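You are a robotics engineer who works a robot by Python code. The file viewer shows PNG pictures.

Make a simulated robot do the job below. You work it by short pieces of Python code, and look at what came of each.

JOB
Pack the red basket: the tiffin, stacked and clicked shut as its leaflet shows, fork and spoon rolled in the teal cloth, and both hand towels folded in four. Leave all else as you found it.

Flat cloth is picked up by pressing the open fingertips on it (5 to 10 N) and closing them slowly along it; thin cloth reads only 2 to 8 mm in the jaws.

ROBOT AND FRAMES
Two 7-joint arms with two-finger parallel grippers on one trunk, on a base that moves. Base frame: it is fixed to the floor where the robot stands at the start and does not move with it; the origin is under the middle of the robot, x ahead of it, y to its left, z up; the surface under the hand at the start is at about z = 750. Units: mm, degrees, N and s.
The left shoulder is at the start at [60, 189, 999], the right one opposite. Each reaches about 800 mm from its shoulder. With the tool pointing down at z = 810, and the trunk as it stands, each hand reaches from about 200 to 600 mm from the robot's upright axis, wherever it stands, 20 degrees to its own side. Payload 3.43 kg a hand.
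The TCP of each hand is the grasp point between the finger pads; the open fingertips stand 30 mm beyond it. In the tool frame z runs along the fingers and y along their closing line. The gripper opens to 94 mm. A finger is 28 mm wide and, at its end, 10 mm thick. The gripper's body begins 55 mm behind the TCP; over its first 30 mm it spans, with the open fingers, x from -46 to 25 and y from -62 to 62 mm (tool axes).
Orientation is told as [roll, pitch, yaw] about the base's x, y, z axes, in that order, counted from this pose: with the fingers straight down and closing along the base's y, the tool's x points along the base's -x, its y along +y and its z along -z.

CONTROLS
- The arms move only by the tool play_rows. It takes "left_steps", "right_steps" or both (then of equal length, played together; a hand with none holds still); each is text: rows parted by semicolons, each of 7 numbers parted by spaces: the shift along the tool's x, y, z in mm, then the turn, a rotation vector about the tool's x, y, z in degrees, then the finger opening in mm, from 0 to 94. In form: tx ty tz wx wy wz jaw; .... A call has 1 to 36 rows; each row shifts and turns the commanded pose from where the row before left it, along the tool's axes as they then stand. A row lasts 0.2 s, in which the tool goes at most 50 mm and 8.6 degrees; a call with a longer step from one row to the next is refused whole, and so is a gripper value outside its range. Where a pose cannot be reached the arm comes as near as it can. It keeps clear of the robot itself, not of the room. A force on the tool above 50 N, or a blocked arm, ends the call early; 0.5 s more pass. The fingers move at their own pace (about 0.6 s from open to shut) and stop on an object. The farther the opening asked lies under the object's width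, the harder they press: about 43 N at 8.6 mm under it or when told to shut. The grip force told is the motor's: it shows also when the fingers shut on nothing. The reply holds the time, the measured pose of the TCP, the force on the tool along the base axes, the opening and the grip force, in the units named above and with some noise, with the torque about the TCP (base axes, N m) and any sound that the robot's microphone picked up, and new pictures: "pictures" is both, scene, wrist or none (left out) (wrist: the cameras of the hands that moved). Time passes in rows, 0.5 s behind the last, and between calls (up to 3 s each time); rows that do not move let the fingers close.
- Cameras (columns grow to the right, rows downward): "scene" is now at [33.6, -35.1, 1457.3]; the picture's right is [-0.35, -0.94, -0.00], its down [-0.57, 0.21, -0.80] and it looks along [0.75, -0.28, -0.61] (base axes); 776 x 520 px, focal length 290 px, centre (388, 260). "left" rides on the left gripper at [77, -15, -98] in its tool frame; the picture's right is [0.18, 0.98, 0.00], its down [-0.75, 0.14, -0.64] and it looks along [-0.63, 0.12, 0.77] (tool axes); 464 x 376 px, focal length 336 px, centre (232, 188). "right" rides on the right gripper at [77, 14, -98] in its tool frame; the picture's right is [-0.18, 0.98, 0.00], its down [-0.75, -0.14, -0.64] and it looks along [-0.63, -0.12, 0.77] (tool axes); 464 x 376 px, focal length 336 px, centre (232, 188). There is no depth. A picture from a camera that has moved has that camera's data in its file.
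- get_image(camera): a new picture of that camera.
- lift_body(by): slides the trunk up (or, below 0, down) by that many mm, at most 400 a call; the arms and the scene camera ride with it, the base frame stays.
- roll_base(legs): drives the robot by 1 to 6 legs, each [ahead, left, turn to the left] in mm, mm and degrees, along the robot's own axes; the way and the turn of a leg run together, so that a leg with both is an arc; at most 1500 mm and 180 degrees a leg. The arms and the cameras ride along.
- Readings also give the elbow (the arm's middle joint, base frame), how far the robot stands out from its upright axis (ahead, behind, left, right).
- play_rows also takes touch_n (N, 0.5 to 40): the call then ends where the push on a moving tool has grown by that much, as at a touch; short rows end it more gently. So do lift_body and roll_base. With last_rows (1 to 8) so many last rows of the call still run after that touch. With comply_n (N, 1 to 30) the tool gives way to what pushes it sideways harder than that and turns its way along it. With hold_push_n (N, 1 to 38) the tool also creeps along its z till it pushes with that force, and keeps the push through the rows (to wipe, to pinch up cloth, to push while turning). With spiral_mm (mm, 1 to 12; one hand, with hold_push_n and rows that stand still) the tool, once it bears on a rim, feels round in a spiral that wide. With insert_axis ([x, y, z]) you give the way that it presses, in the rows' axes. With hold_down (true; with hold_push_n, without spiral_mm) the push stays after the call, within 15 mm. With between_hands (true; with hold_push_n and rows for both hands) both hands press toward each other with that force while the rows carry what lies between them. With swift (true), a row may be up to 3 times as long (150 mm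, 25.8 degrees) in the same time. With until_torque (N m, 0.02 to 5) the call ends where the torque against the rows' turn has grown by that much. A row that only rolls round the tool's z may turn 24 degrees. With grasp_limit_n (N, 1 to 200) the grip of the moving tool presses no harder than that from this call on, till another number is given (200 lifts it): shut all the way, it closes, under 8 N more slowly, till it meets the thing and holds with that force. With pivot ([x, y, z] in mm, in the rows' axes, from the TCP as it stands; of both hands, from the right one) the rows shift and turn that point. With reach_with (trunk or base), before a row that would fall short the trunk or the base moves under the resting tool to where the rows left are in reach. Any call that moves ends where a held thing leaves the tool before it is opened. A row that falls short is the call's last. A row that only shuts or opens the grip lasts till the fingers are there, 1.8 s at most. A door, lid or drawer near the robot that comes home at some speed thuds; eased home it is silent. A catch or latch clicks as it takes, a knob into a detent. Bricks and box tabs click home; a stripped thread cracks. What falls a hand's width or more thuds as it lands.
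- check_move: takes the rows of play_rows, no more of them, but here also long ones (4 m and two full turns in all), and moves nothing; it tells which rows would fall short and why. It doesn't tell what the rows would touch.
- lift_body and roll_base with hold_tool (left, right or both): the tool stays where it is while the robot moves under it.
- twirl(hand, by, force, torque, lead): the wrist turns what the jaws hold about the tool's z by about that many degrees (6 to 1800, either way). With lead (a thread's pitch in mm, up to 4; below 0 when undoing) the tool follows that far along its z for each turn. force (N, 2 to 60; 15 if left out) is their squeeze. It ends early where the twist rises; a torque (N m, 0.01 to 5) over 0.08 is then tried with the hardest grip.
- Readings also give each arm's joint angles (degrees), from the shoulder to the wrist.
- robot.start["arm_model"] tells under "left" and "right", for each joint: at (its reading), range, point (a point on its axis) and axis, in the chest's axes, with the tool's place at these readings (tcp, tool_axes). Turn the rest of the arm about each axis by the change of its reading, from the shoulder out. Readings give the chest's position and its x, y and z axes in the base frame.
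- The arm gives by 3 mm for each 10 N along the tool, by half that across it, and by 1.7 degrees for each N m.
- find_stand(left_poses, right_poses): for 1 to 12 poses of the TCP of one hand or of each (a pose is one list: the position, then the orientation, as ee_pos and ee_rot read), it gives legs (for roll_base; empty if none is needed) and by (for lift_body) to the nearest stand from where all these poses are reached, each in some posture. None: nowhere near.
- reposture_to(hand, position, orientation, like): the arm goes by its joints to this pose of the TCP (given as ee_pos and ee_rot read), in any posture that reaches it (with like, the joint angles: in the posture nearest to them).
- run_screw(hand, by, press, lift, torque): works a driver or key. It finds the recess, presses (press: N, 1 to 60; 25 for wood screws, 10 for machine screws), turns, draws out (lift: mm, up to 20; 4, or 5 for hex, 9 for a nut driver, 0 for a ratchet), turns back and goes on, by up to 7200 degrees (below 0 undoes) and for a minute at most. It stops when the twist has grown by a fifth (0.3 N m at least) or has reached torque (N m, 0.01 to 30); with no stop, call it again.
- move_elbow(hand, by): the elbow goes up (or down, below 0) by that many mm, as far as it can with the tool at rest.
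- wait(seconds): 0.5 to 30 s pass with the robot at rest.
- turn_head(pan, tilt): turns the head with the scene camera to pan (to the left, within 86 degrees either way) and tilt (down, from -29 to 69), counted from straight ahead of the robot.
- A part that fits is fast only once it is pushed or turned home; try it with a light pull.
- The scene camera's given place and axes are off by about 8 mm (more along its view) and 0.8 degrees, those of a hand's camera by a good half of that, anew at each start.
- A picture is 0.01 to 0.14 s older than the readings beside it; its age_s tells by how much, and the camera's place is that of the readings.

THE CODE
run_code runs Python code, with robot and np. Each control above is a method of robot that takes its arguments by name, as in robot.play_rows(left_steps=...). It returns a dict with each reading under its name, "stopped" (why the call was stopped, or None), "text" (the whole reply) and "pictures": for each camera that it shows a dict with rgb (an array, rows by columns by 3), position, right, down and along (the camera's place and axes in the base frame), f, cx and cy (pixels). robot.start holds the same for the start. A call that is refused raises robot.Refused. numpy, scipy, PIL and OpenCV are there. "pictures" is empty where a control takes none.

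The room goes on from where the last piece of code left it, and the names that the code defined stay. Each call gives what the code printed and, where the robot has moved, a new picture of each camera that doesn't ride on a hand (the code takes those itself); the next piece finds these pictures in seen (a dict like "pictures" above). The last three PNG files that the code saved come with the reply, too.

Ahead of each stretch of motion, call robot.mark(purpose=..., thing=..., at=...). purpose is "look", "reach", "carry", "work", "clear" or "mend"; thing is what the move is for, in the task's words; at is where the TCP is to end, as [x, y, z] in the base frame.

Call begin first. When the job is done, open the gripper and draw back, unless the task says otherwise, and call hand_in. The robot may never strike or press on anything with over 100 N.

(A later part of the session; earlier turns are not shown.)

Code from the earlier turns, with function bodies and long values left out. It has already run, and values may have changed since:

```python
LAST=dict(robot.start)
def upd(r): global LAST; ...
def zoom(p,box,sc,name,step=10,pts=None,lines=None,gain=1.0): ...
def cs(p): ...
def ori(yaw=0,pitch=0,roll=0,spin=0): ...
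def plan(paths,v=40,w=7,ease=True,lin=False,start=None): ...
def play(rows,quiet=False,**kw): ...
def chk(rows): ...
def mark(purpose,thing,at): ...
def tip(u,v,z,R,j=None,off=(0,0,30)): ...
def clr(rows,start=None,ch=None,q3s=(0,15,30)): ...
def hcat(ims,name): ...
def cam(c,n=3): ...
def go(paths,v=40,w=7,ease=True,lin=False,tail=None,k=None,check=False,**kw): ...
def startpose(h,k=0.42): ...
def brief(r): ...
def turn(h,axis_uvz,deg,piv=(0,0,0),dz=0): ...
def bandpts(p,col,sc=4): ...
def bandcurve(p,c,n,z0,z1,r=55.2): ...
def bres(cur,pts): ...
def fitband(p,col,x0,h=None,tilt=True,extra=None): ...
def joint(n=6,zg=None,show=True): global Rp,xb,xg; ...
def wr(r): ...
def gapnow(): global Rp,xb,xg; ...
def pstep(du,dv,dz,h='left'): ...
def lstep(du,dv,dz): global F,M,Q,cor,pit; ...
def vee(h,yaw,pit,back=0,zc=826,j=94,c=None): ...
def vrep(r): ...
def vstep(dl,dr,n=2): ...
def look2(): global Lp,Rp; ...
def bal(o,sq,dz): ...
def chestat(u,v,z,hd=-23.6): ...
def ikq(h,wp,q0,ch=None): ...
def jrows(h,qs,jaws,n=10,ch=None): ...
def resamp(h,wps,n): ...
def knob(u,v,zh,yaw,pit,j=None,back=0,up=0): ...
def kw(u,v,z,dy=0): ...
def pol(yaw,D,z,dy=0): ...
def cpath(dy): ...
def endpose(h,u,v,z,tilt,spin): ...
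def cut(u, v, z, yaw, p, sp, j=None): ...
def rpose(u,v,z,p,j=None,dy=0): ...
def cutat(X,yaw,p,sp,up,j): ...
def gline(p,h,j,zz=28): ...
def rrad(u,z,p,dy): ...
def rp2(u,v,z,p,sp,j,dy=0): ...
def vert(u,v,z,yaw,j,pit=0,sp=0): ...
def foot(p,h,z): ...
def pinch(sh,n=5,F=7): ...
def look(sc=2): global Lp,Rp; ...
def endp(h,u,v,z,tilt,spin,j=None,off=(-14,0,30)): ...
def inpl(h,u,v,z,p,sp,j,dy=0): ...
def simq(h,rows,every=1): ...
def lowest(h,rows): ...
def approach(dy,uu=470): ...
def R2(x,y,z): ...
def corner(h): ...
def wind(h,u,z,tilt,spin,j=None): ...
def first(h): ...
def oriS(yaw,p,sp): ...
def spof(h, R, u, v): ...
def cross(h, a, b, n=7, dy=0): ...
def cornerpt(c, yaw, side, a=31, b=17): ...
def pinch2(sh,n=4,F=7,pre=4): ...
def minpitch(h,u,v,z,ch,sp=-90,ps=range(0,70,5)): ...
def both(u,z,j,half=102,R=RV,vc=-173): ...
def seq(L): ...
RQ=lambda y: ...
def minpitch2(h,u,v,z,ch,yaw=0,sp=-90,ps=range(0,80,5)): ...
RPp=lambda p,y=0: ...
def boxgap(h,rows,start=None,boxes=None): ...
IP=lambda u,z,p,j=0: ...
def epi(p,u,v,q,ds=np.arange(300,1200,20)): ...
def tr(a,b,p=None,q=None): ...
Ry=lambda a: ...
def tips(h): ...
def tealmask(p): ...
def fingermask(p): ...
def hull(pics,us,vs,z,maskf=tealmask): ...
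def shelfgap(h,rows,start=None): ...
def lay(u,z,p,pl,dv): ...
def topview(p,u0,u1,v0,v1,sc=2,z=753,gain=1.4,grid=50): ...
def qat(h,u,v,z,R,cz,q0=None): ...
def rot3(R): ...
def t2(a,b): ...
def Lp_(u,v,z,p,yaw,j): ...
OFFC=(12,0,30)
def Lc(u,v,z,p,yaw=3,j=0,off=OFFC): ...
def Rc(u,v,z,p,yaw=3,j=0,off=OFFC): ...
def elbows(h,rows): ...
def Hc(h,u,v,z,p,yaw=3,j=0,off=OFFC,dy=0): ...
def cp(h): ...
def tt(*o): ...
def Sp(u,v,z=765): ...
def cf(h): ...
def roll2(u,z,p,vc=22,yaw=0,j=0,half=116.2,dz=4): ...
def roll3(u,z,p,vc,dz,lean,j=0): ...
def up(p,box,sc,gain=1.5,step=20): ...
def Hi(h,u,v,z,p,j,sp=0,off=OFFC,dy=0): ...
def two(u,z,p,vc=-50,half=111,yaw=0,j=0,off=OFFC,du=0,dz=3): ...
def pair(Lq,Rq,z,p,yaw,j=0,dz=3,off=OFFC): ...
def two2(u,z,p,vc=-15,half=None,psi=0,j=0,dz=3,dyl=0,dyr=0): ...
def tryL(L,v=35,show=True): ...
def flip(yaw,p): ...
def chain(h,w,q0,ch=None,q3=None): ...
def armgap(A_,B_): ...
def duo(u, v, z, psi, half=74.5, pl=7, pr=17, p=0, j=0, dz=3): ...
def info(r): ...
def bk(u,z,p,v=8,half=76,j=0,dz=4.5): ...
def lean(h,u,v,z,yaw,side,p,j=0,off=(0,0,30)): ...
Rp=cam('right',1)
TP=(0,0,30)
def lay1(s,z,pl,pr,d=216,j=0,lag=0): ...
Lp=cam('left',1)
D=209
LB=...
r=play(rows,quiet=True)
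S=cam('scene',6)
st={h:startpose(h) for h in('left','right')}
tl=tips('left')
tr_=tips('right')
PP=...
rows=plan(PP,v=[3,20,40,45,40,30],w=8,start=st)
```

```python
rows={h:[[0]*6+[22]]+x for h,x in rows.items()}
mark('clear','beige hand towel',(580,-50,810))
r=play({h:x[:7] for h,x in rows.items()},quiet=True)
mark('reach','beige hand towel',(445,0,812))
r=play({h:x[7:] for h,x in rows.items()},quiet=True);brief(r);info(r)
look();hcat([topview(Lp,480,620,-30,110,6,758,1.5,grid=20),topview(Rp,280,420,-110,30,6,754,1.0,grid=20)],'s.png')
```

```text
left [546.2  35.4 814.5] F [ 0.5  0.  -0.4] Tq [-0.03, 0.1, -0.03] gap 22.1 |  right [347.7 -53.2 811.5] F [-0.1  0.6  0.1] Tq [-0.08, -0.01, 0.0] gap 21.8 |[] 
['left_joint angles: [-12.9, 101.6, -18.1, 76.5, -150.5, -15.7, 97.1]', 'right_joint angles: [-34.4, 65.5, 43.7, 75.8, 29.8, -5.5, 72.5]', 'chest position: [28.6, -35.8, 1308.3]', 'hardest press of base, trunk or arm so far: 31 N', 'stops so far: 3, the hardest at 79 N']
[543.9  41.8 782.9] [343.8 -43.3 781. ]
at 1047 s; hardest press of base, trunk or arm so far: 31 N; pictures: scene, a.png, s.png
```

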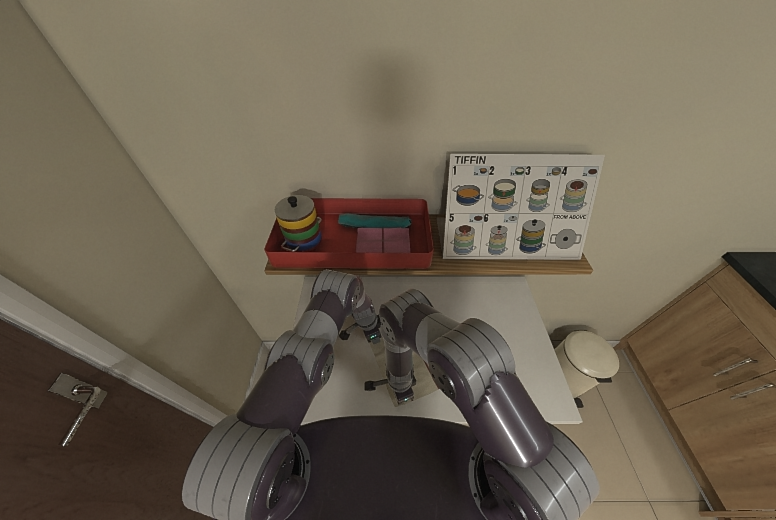

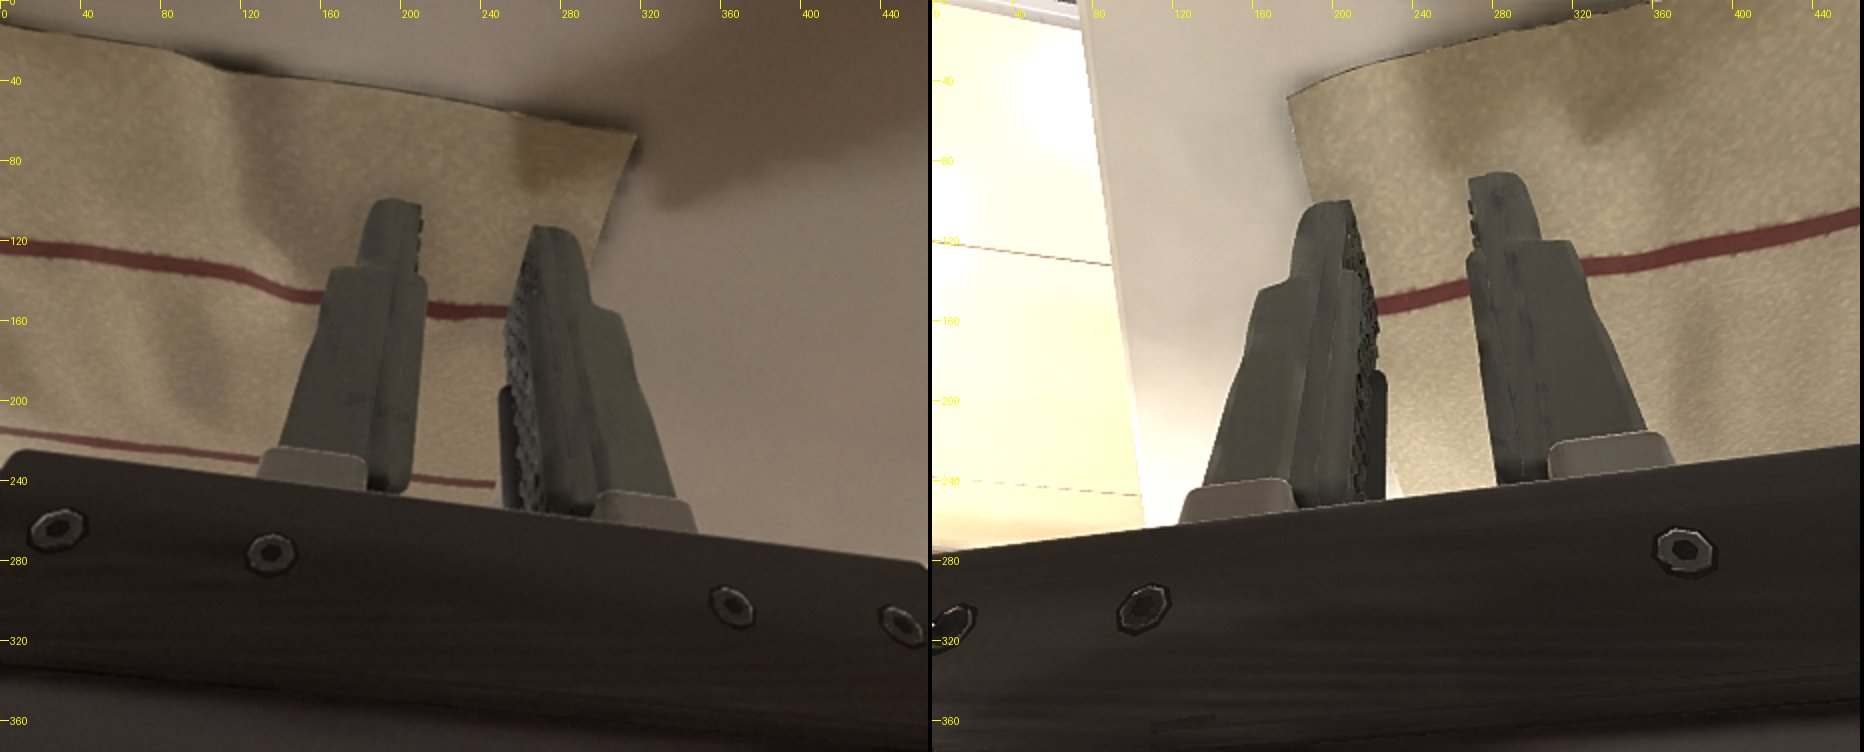

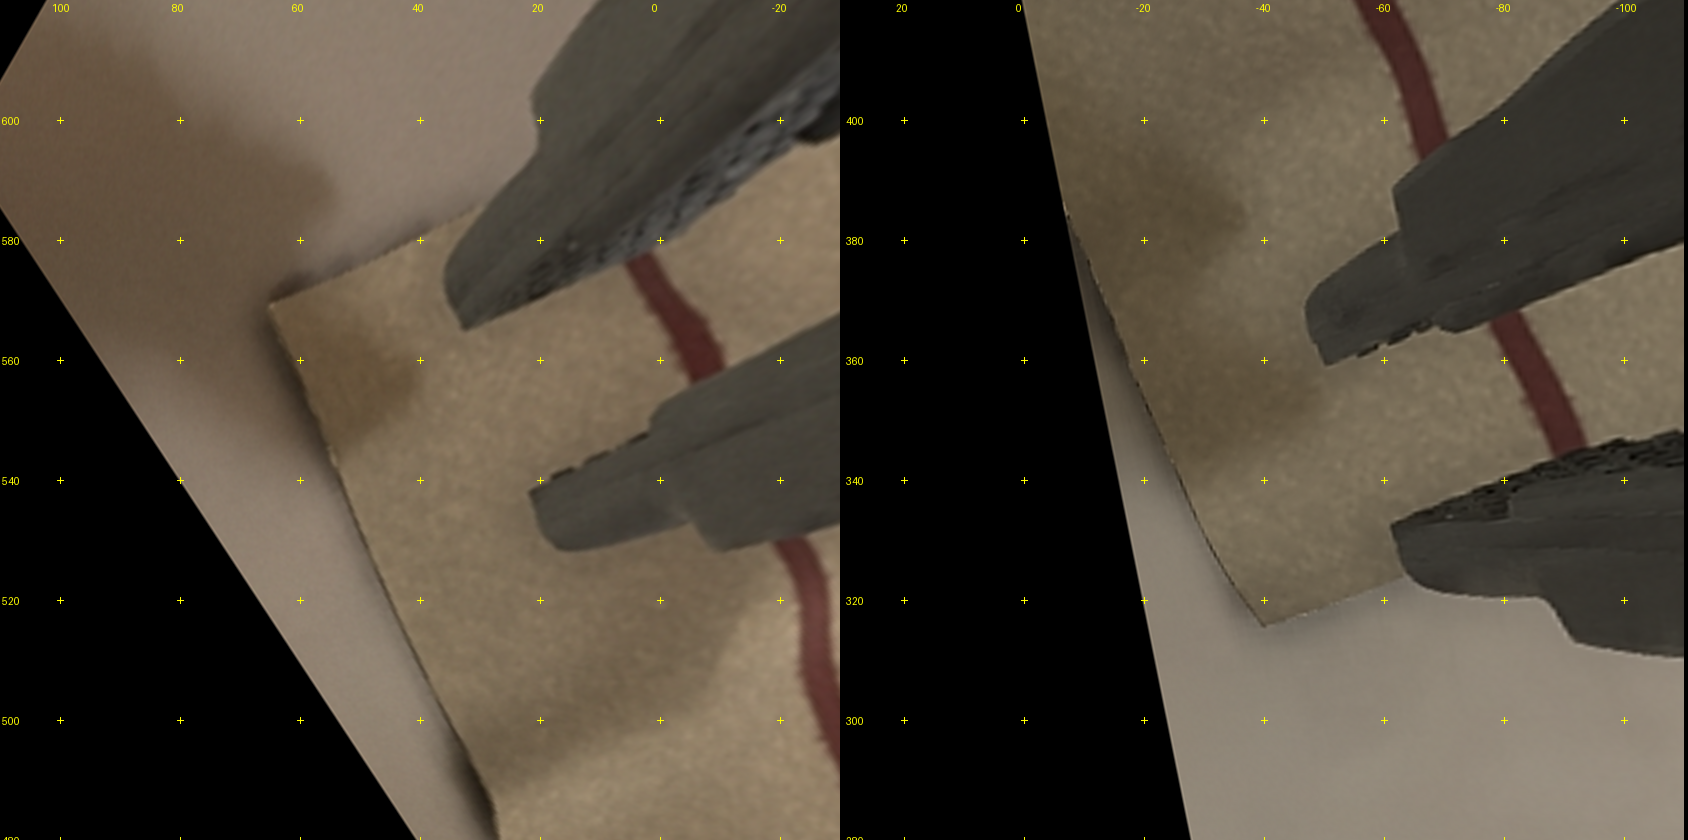

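```python
mark('work','beige hand towel',(445,0,787))
r=go({'left':[tip(549,47.5,761,ori(-67,13),22,OFFC)],'right':[tip(342,-37,757,ori(-67,6),22,OFFC)]},v=12,check=True,quiet=True);brief(r)
r=pinch2({'left':(-0.83,-0.35),'right':(0.83,0.35)},n=2,pre=3,F=7);brief(r);info(r);print(LAST['left_gripper_force'],LAST['right_gripper_force'])
Lp=cam('left',3);Rp=cam('right',3);hcat([zoom(p_,(120,20,360,200),3.8,None,step=20,gain=g) for p_,g in((Lp,1.6),(Rp,1.2))],'a.png')
```

```text
left clear min 40 at row 0 of 4, end 46; wrist dist max 542
right clear min 179 at row 0 of 4, end 188; wrist dist max 437
  left [550.6  42.7 792. ] F [ 0.3 -0.2 -0.5] Tq [-0.0, 0.05, -0.02] gap 22.1 |  right [345.2 -44.7 787.9] F [-0.1  0.5 -0.1] Tq [-0.06, -0.01, -0.01] gap 21.8 |[] 
  left [544.6  37.7 788.6] F [1.7 0.7 6.6] Tq [0.04, 0.06, -0.03] gap 6.6 |  right [353.1 -41.6 783.9] F [-1.1 -0.1  7.2] Tq [-0.07, 0.0, 0.0] gap 0.0 |[] 
['left_joint angles: [-11.5, 106.5, -18.1, 72.3, -136.7, -15.1, 83.4]', 'right_joint angles: [-37.3, 83.0, 19.0, 84.2, 49.5, -7.1, 55.0]', 'chest position: [27.4, -35.4, 1308.3]', 'hardest press of base, trunk or arm so far: 31 N', 'stops so far: 3, the hardest at 79 N']
[543.   42.3 756.7] [349.4 -33.4 752.9]
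17.6 33.5
at 1050 s; hardest press of base, trunk or arm so far: 31 N; pictures: scene, a.png
```

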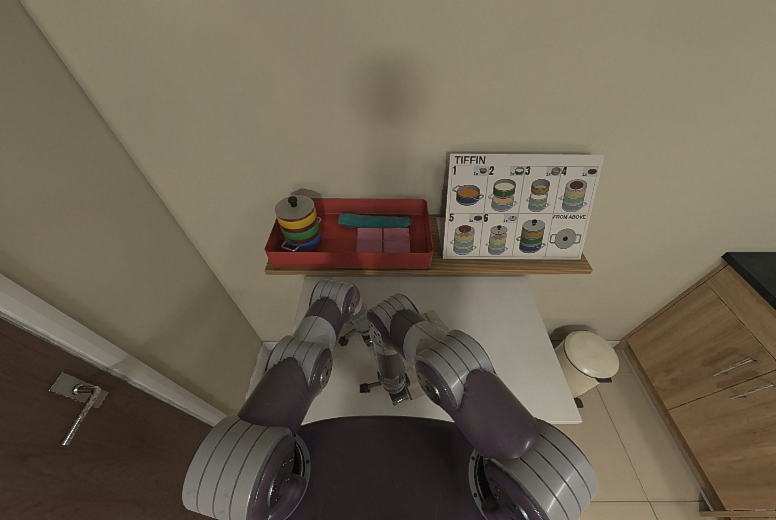

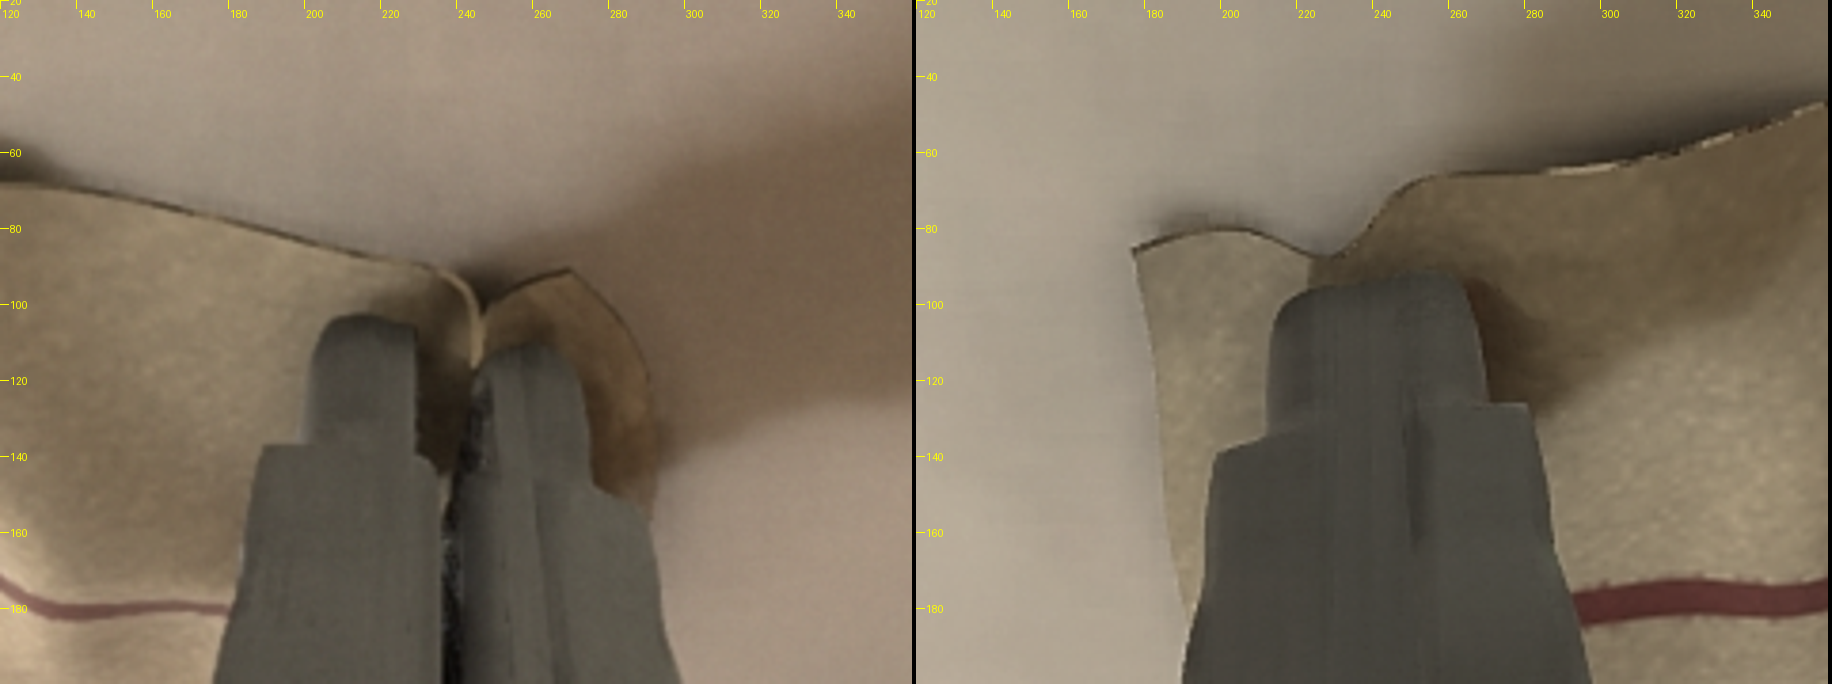

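```python
r=play({'left':[[0]*7]},quiet=True,grasp_limit_n=35);brief(r);print(LAST['left_gripper_force'])
mark('mend','beige hand towel',(346,-44,785))
r=go({'right':[tip(349,-34,761,ori(-67,7),6,OFFC),tip(343,-37,761,ori(-67,10),24,OFFC),tip(343,-37,755,ori(-67,10),24,OFFC)]},v=5,k=1,quiet=True)
Rp=cam('right',2);zoom(Rp,(120,20,360,200),3.8,'s.png',step=20,gain=1.2)
r=pinch2({'right':(0.4,0.17)},n=3,pre=4,F=8);brief(r);info(r);print(LAST['left_gripper_force'],LAST['right_gripper_force'])
Lp=cam('left',3);Rp=cam('right',3);hcat([zoom(p_,(120,20,360,200),3.8,None,step=20,gain=g) for p_,g in((Lp,1.6),(Rp,1.2))],'a.png')
```

```text
left [544.2  37.6 788.6] F [1.1 0.1 6.6] Tq [0.03, 0.07, -0.02] gap 1.7 |  right [353.1 -41.6 783.8] F [-1.2  0.6  6.1] Tq [-0.04, 0.01, 0.01] gap 0.0 |[] 
43.3
  left [544.   37.6 788.6] F [ 0.8 -0.1  6.4] Tq [0.03, 0.08, -0.02] gap 1.7 |  right [349.1 -42.  784.4] F [-2.   0.4  8.8] Tq [-0.09, -0.0, 0.0] gap 2.3 |[] 
['left_joint angles: [-11.5, 106.5, -18.0, 72.1, -137.7, -15.4, 84.3]', 'right_joint angles: [-40.5, 87.9, 9.5, 90.1, 64.1, -10.7, 43.9]', 'chest position: [27.1, -35.1, 1308.3]', 'hardest press of base, trunk or arm so far: 31 N', 'stops so far: 3, the hardest at 79 N']
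[542.3  42.3 756.7] [346.6 -35.8 752.8]
43.0 42.8
at 1056 s; hardest press of base, trunk or arm so far: 31 N; pictures: scene, s.png, a.png
```

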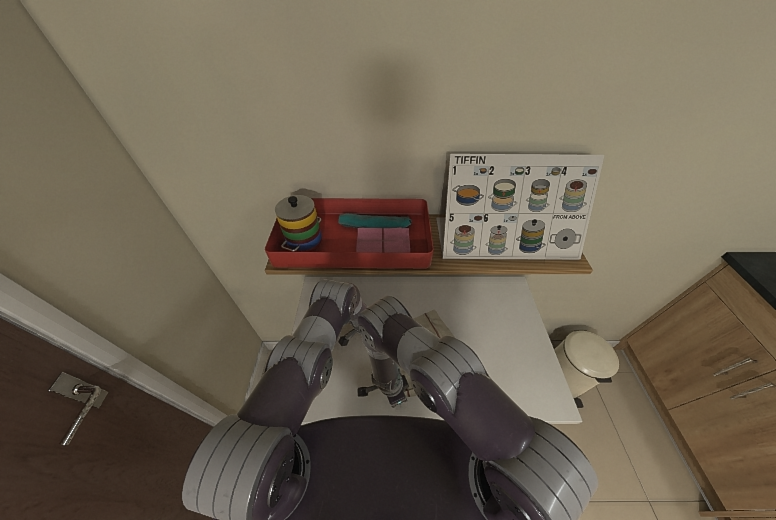

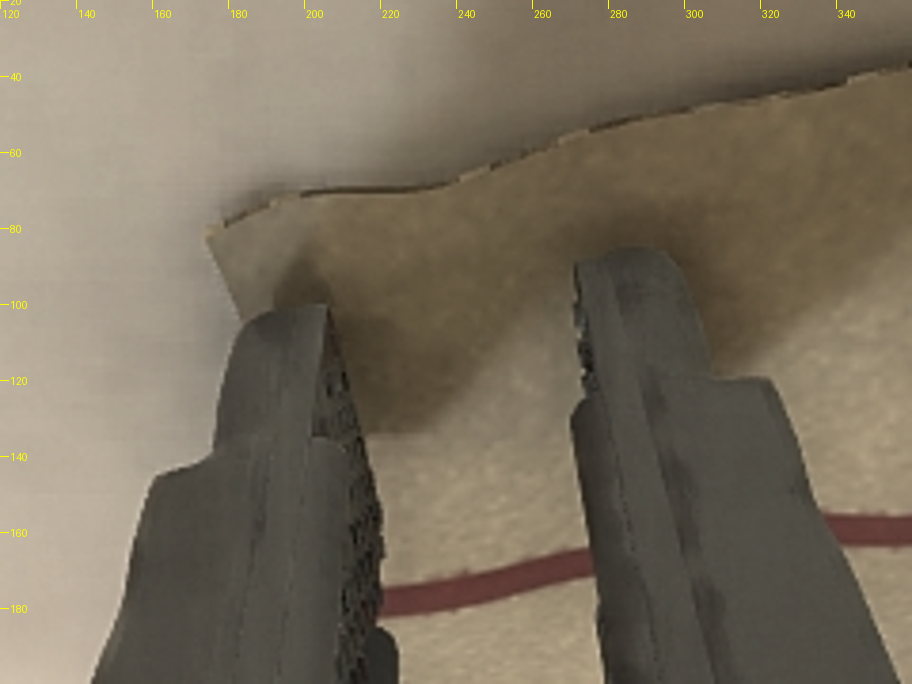

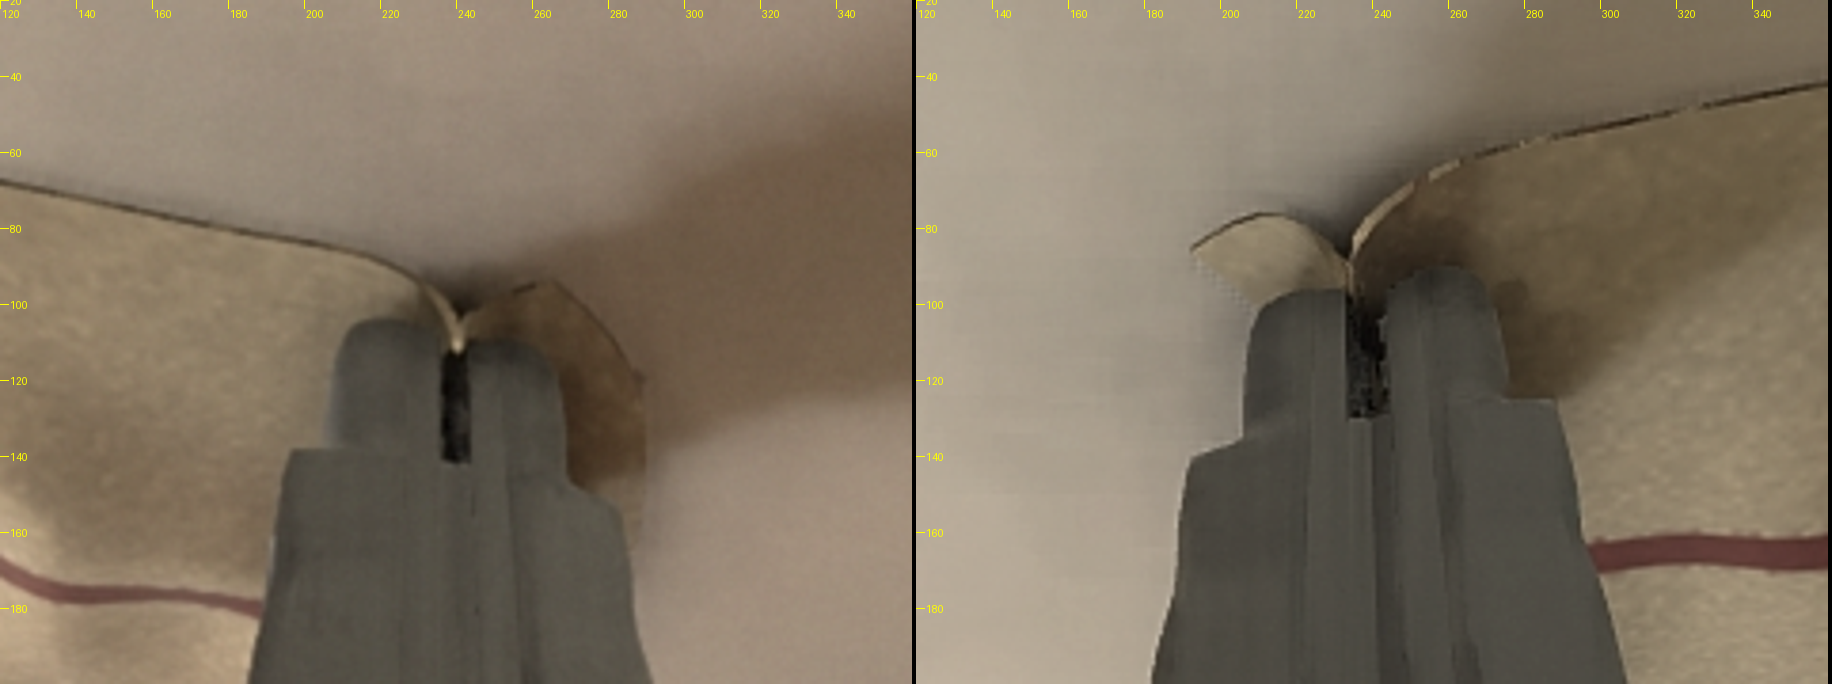

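```python
HALF=101
def tw(u,v,z,psi,pl,pr,sl=0,sr=0,half=None,j=0):
    half=half or HALF;e=np.array([-np.sin(np.radians(psi)),np.cos(np.radians(psi))])*half
    return {'left':lean('left',u+e[0],v+e[1],z+3.5,psi,sl,pl,j,OFFC),'right':lean('right',u-e[0],v-e[1],z,psi,sr,pr,j,OFFC)}
st={h:startpose(h) for h in('left','right')}
LA=[tw(443,-22,825,-63,12,4,12,6,half=104),tw(438,-58,935,-48,18,8,6,0,half=103),tw(412,-62,1040,-24,16,6,0,0,half=102),tw(375,-50,1085,0,12,2,half=101),tw(350,-42,1078,15,8,0)]
rows=tryL(LA,v=34)
for h in rows: shelfgap(h,rows[h]);elbows(h,rows[h])
clr(rows,start=st)
```

```text
17 every row is in reach
left [[-122, -12, 69], [-72, -11, 21], [-39, -16, -10], [-29, -17, -15], [-22, -17, -16], [-16, -17, -17], [-10, -17, -17], [-7, -13, -13], [-5, -9, -9], [-2, -5, -5], [4, -2, -4], [11, -1, -4], [10, 0, 3], [16, 0, 5], [20, 0, 8], [24, 0, 11], [27, 0, 13]] [-24, 16, 15, 141, 27, 0, 13]
right [[53, -11, 53], [36, -13, 65], [23, -16, 73], [16, -18, 72], [10, -19, 69], [4, -19, 66], [-1, -17, 63], [-3, -12, 56], [-5, -6, 50], [-12, -2, 50], [4, 4, 28], [2, 9, 22], [1, 14, 17], [0, 17, 12], [0, 18, 7], [0, 19, 2], [0, 19, -1]] [-14, 18, 21, 122, 0, 19, -1]
left gap to shelf [33, 48, 62, 63, 57, 42, 39, 41, 57, 80, 104, 127, 154, 181, 198, 211, 218]
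left elbow,wrist [[406, 102, 1250, 514, 78, 1001], [404, 83, 1344, 465, 66, 1079], [376, 68, 1430, 438, 46, 1165], [323, 82, 1518, 410, 48, 1261], [273, 100, 1570, 363, 65, 1315], [244, 104, 1583, 314, 73, 1321]] [239, 105, 1580, 306, 74, 1318]
right gap to shelf [207, 206, 203, 197, 182, 170, 163, 157, 154, 155, 159, 165, 168, 172, 171, 163, 158]
right elbow,wrist [[337, -16, 1275, 333, -20, 1002], [351, -74, 1363, 330, -85, 1092], [346, -144, 1450, 338, -146, 1177], [300, -173, 1534, 354, -164, 1267], [261, -179, 1566, 372, -158, 1318], [265, -169, 1564, 386, -140, 1322]] [268, -166, 1561, 387, -136, 1318]
left clear min 57 at row 0 of 17, end 235; wrist dist max 526
right clear min 173 at row 16 of 17, end 173; wrist dist max 434
at 1056 s; hardest press of base, trunk or arm so far: 31 N; pictures: scene
```

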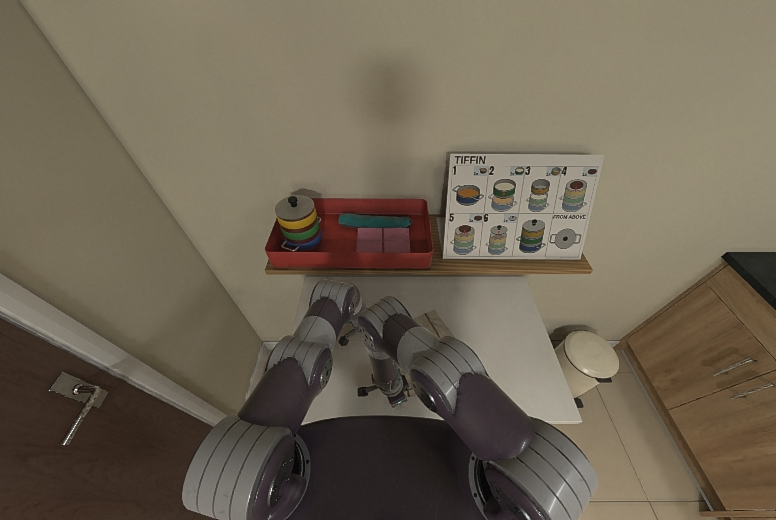

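```python
LA=LA[:2]+[tw(412,-62,1040,-24,13,6,0,0,half=102),tw(375,-50,1088,0,3,1,half=101),tw(348,-42,1080,15,-5,-3)]
rows=plan(seq(LA),v=34,start=st);c=chk(rows)
for h in rows: simq(h,rows[h],2)
if 'every row' in c['text']:
    mark('work','beige hand towel',(360,-42,1110))
    r=play(rows,quiet=True,grasp_limit_n=200);brief(r);info(r)
    r=upd(robot.wait(seconds=1.5))
    Lp=cam('left',1);Rp=cam('right',1);hcat([zoom(p_,(0,0,464,190),2,None,step=40,gain=1.1) for p_ in(Lp,Rp)],'a.png')
    S=cam('scene',1);zoom(S,(330,330,470,420),8,'s.png',step=10,gain=1.4)
```

```text
18 rows: every row is in reach
left [[-122, -12, 70], [-40, -15, -9], [-23, -17, -16], [-11, -17, -18], [-6, -7, -9], [-1, 3, -1], [-3, 11, 13], [0, 16, 23], [-1, 19, 38]] [-25, 37, -18, 147, -1, 19, 41]
right [[53, -11, 53], [24, -16, 72], [11, -19, 69], [-1, -17, 64], [-4, -8, 52], [3, 3, 31], [2, 13, 20], [0, 20, 11], [0, 24, 1]] [-15, 17, 24, 117, 0, 25, -1]
  left [ 336.1   59.1 1112.3] F [ 0.5 -0.3 -0.1] Tq [0.01, 0.07, -0.03] gap 1.0 |  right [ 386.6 -135.6 1112.5] F [-0.2  0.5 -0.2] Tq [-0.07, -0.02, -0.05] gap 2.0 |[] 
['left_joint angles: [-24.4, 38.0, -19.3, 148.0, -0.3, 18.3, 39.5]', 'right_joint angles: [-14.9, 18.5, 21.0, 119.6, -0.2, 23.4, 0.1]', 'chest position: [27.4, -36.0, 1307.4]', 'hardest press of base, trunk or arm so far: 31 N', 'stops so far: 3, the hardest at 79 N']
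[ 322.2   57.2 1083.2] [ 373.7 -139.  1083.1]
at 1062 s; hardest press of base, trunk or arm so far: 31 N; pictures: scene, a.png, s.png
```

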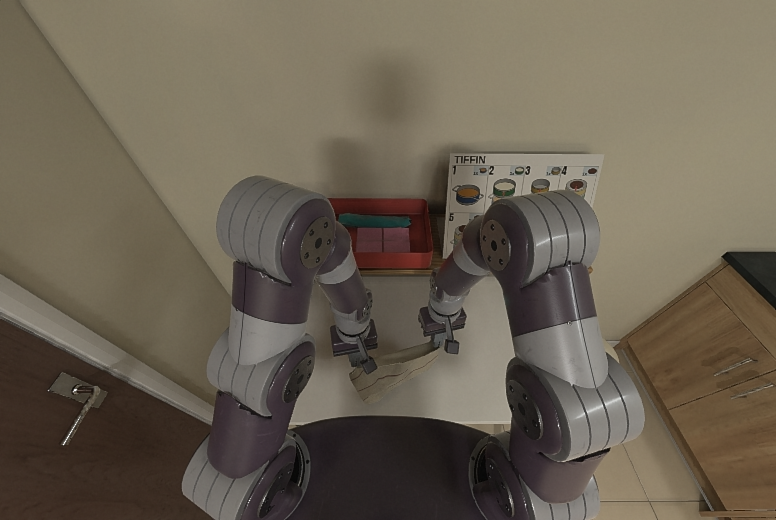

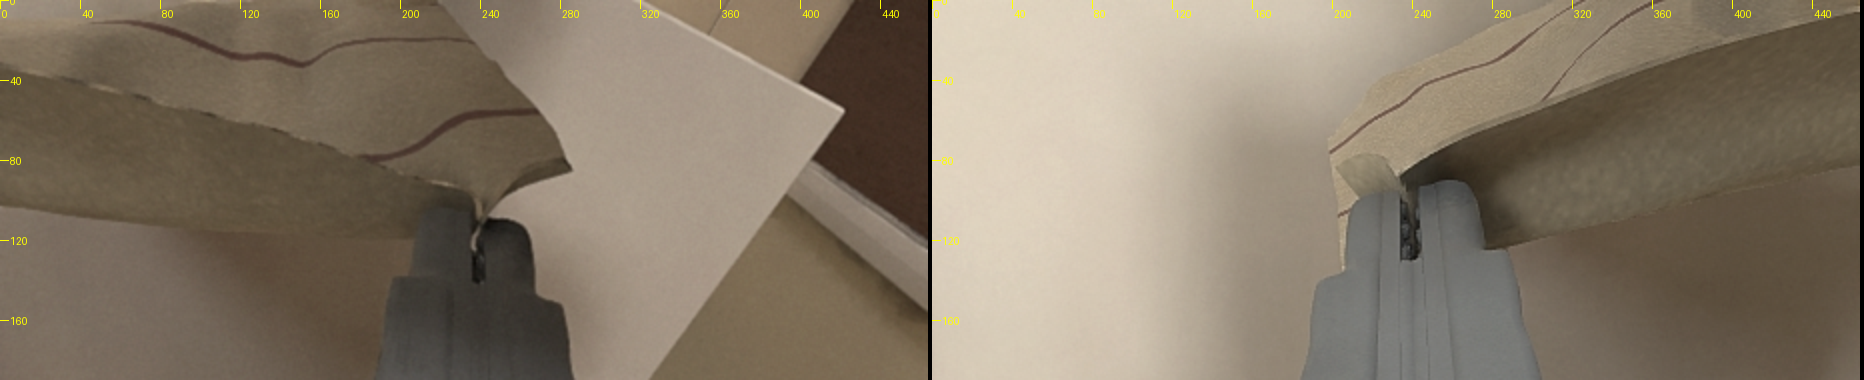

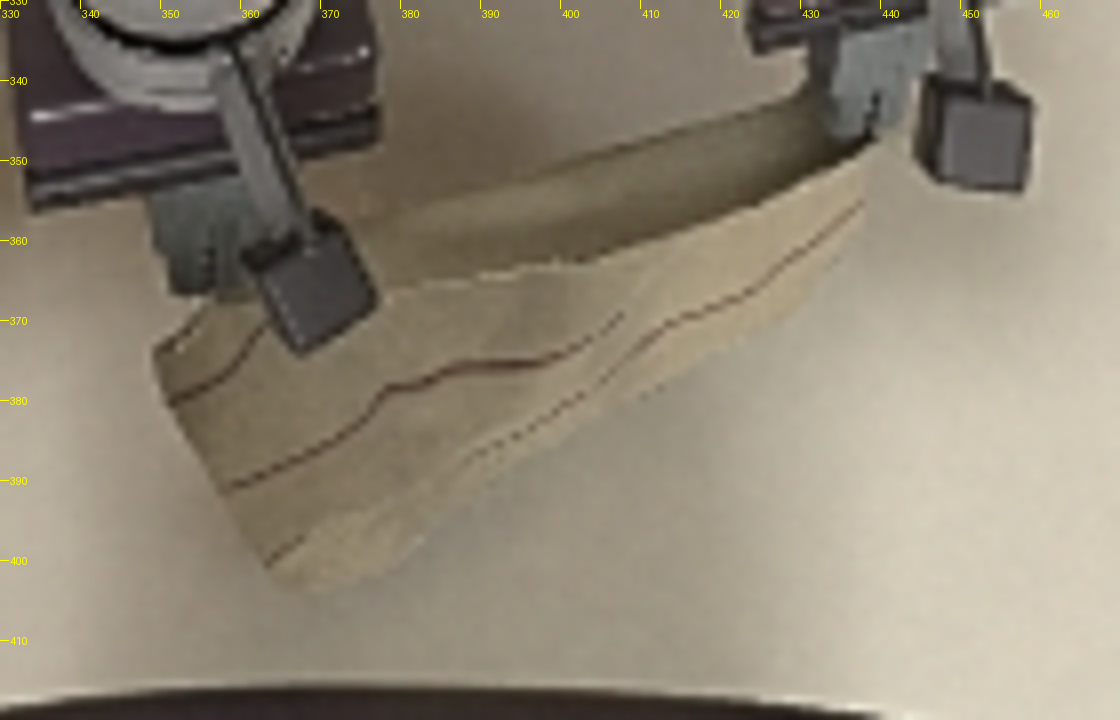

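```python
f2=np.array([np.cos(np.radians(15)),np.sin(np.radians(15))])
def lay2(s,z,pl,pr,**k):
    q=np.array([348.,-42.])+s*f2;return tw(q[0],q[1],z,15,pl,pr,**k)
st={h:startpose(h) for h in('left','right')}
LB=[lay2(2,1062,-4,-2),lay2(26,1037,-2,1),lay2(83,1015,2,6),lay2(136,976,6,12),lay2(186,902,10,16)]
rows=tryL(LB,v=[16,24,28,26,24],show=False)
for h in rows: shelfgap(h,rows[h])
mark('work','beige hand towel',(533,6,932))
r=play(rows,quiet=True);brief(r);info(r)
look();S=cam('scene',6);topview(S,280,640,-220,190,3,755,1.4).save('s.png')
```

```text
12 every row is in reach
left gap to shelf [199, 195, 178, 156, 131, 109, 90, 76, 64, 55, 54, 53]
right gap to shelf [153, 147, 129, 109, 84, 64, 46, 34, 26, 21, 19, 23]
  left [506.3 109.2 935.9] F [ 0.5 -0.3 -0.5] Tq [0.02, 0.07, -0.02] gap 1.0 |  right [556.3 -90.6 933.1] F [-0.3  0.7 -0.3] Tq [-0.08, -0.04, -0.08] gap 2.0 |[] 
['left_joint angles: [-8.0, 77.6, -22.1, 117.3, 2.2, -2.7, 21.3]', 'right_joint angles: [-14.9, 59.1, 22.5, 80.3, -0.7, 2.1, 0.2]', 'chest position: [29.1, -36.2, 1307.1]', 'hardest press of base, trunk or arm so far: 31 N', 'stops so far: 3, the hardest at 79 N']
[500.  105.3 904.4] [553.1 -91.5 901. ]
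at 1066 s; hardest press of base, trunk or arm so far: 31 N; pictures: scene, a.png, s.png
```

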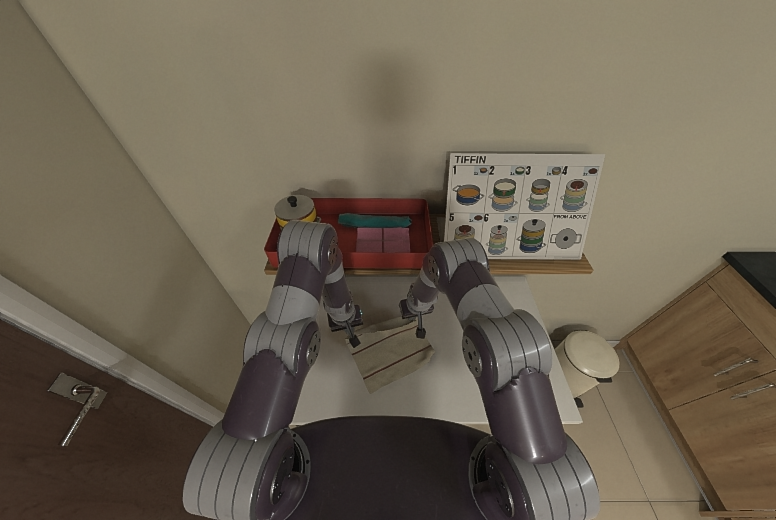

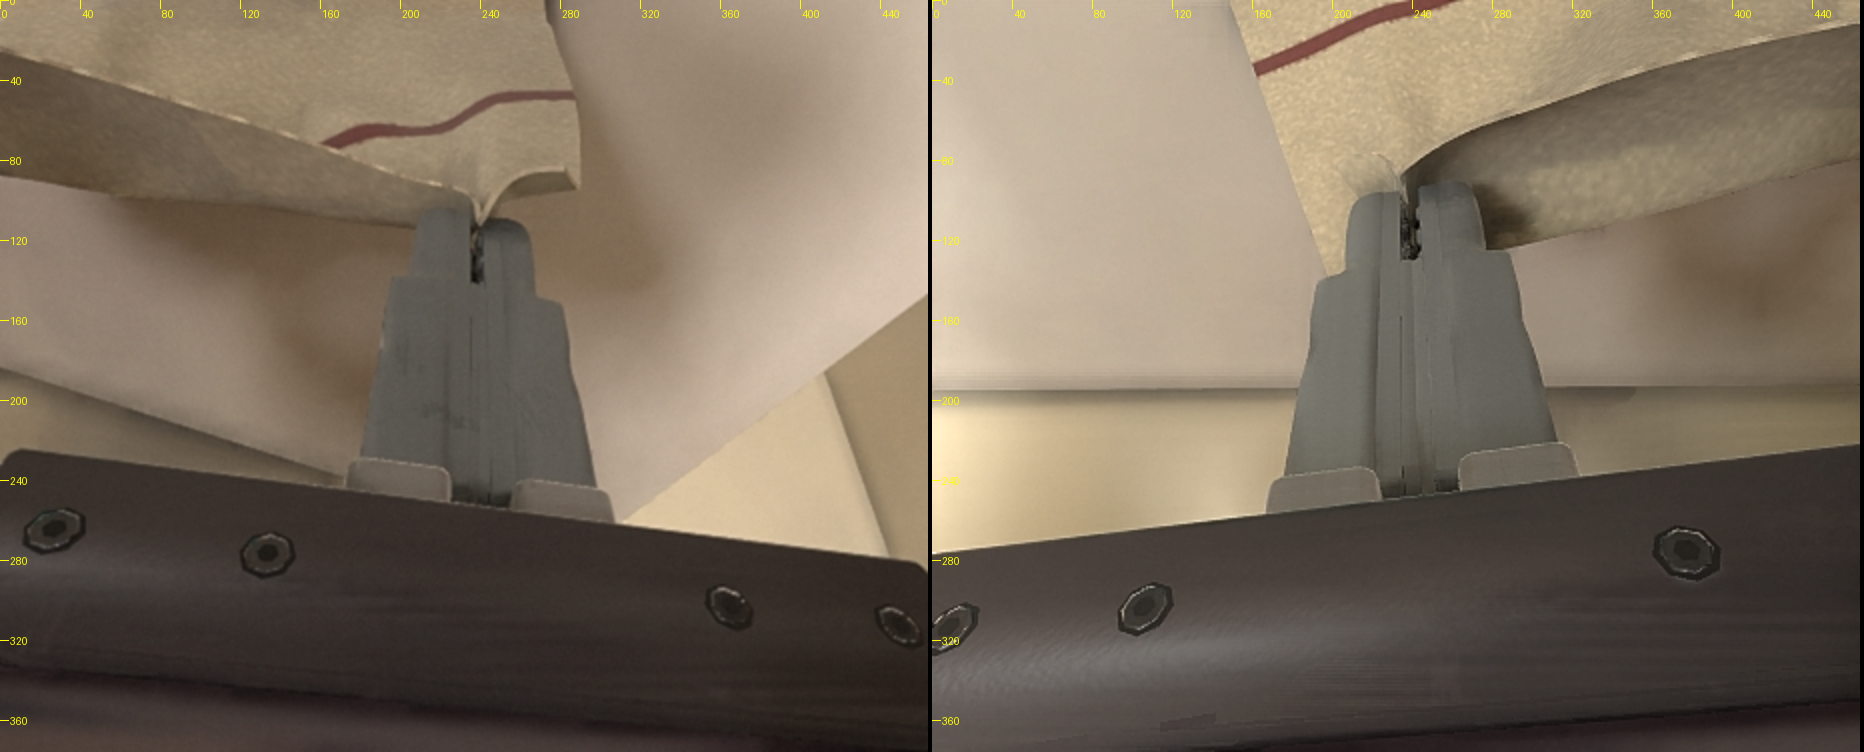

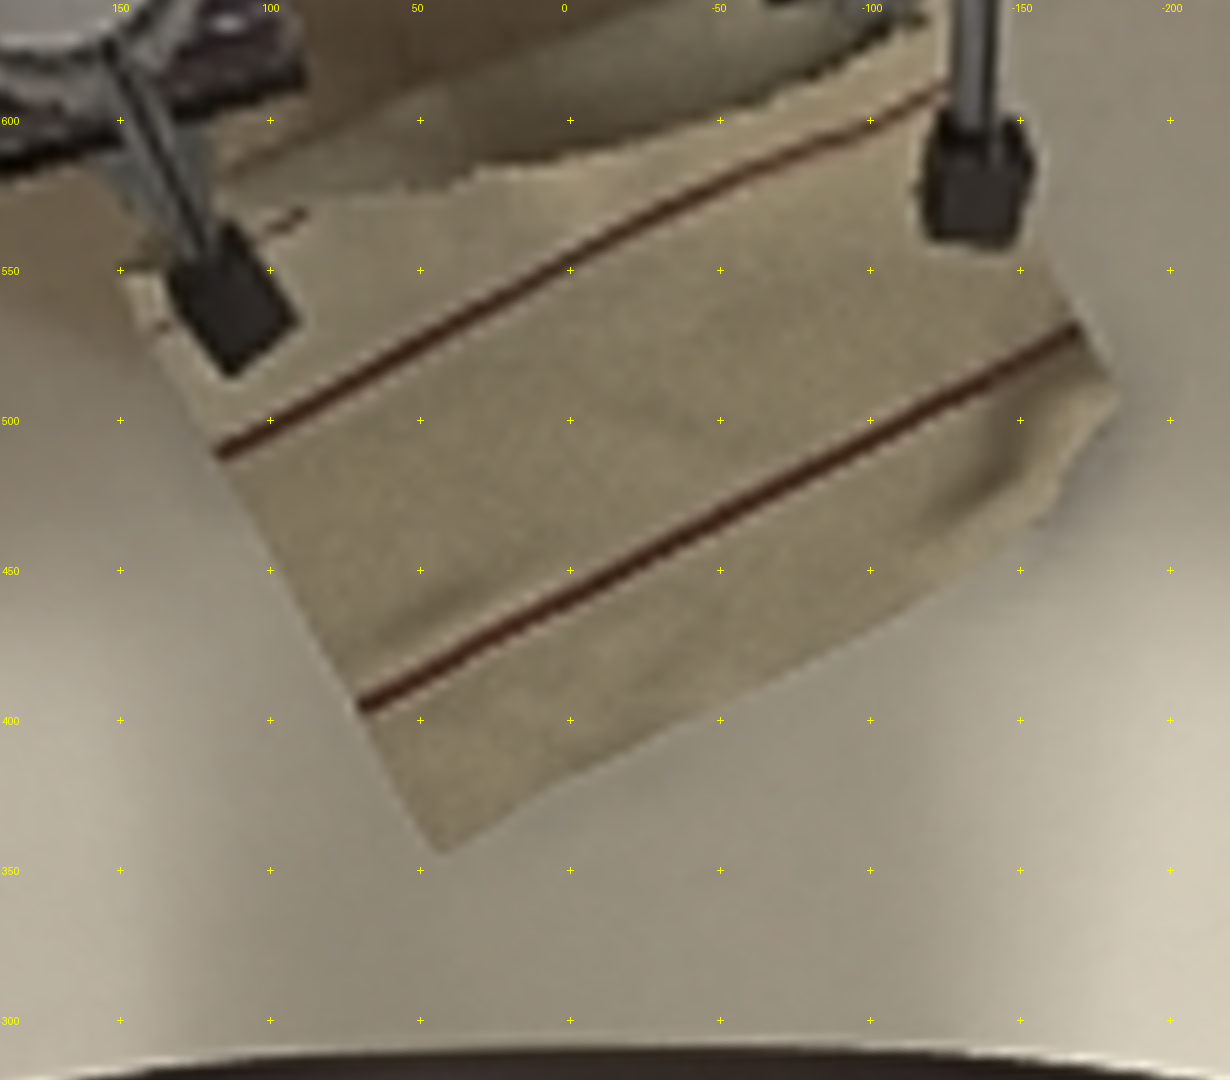

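```python
st={h:startpose(h) for h in('left','right')}
LA=[tw(455,-10,985,13,4,7),tw(375,-28,1062,9,-4,-3),tw(312,-38,1068,5,-12,-11)]
rows=tryL(LA,v=28)
for h in rows: shelfgap(h,rows[h]);elbows(h,rows[h])
c=chk(rows)
if 'every row' in c['text']:
    mark('mend','beige hand towel',(330,-38,1098))
    r=play(rows,quiet=True);brief(r);info(r)
    r=upd(robot.wait(seconds=1.5))
    Lp=cam('left',1);Rp=cam('right',1);S=cam('scene',1);hcat([zoom(p_,(0,0,464,190),2,None,step=40,gain=1.1) for p_ in(Lp,Rp)],'a.png')
    zoom(S,(330,340,470,430),8,'s.png',step=10,gain=1.4)
```

```text
12 every row is in reach
left [[5, -2, 19], [8, -1, 16], [-3, 1, 28], [-2, 3, 27], [-1, 5, 26], [-1, 9, 27], [-1, 13, 28], [-1, 16, 28], [-1, 18, 29], [-1, 21, 30], [-1, 23, 32], [-1, 23, 32]] [-26, 43, -22, 147, -1, 23, 32]
right [[1, 3, -1], [0, 5, 0], [0, 7, 1], [0, 9, 1], [0, 11, 2], [0, 15, 4], [0, 18, 5], [0, 21, 6], [0, 23, 7], [0, 25, 9], [0, 25, 11], [0, 26, 12]] [-17, 19, 24, 122, 0, 26, 12]
left gap to shelf [59, 64, 76, 88, 101, 116, 132, 150, 167, 185, 204, 213]
left elbow,wrist [[400, 122, 1413, 466, 112, 1149], [367, 113, 1474, 435, 98, 1210], [319, 106, 1531, 407, 81, 1274], [287, 93, 1556, 376, 57, 1301]] [280, 80, 1558, 358, 41, 1299]
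right gap to shelf [22, 28, 35, 47, 61, 77, 96, 117, 138, 160, 185, 198]
right elbow,wrist [[385, -135, 1389, 498, -106, 1142], [359, -141, 1454, 469, -112, 1206], [318, -150, 1514, 438, -118, 1271], [287, -156, 1544, 400, -123, 1297]] [278, -154, 1549, 375, -124, 1296]
12 rows: every row is in reach
  left [ 321.2   61.3 1099.5] F [ 0.8  0.4 -0.4] Tq [-0.08, 0.12, 0.01] gap 1.0 |  right [ 338.8 -135.1 1095.8] F [-0.4  0.5 -0.1] Tq [-0.05, -0.03, 0.01] gap 2.0 |[] 
['left_joint angles: [-25.5, 42.0, -19.3, 145.9, -0.6, 23.4, 31.1]', 'right_joint angles: [-17.6, 18.4, 25.1, 120.9, 0.2, 26.6, 12.2]', 'chest position: [27.7, -35.9, 1307.2]', 'hardest press of base, trunk or arm so far: 31 N', 'stops so far: 3, the hardest at 79 N']
[ 303.9   63.  1072.3] [ 321.5 -137.7 1068.6]
at 1072 s; hardest press of base, trunk or arm so far: 31 N; pictures: scene, a.png, s.png
```

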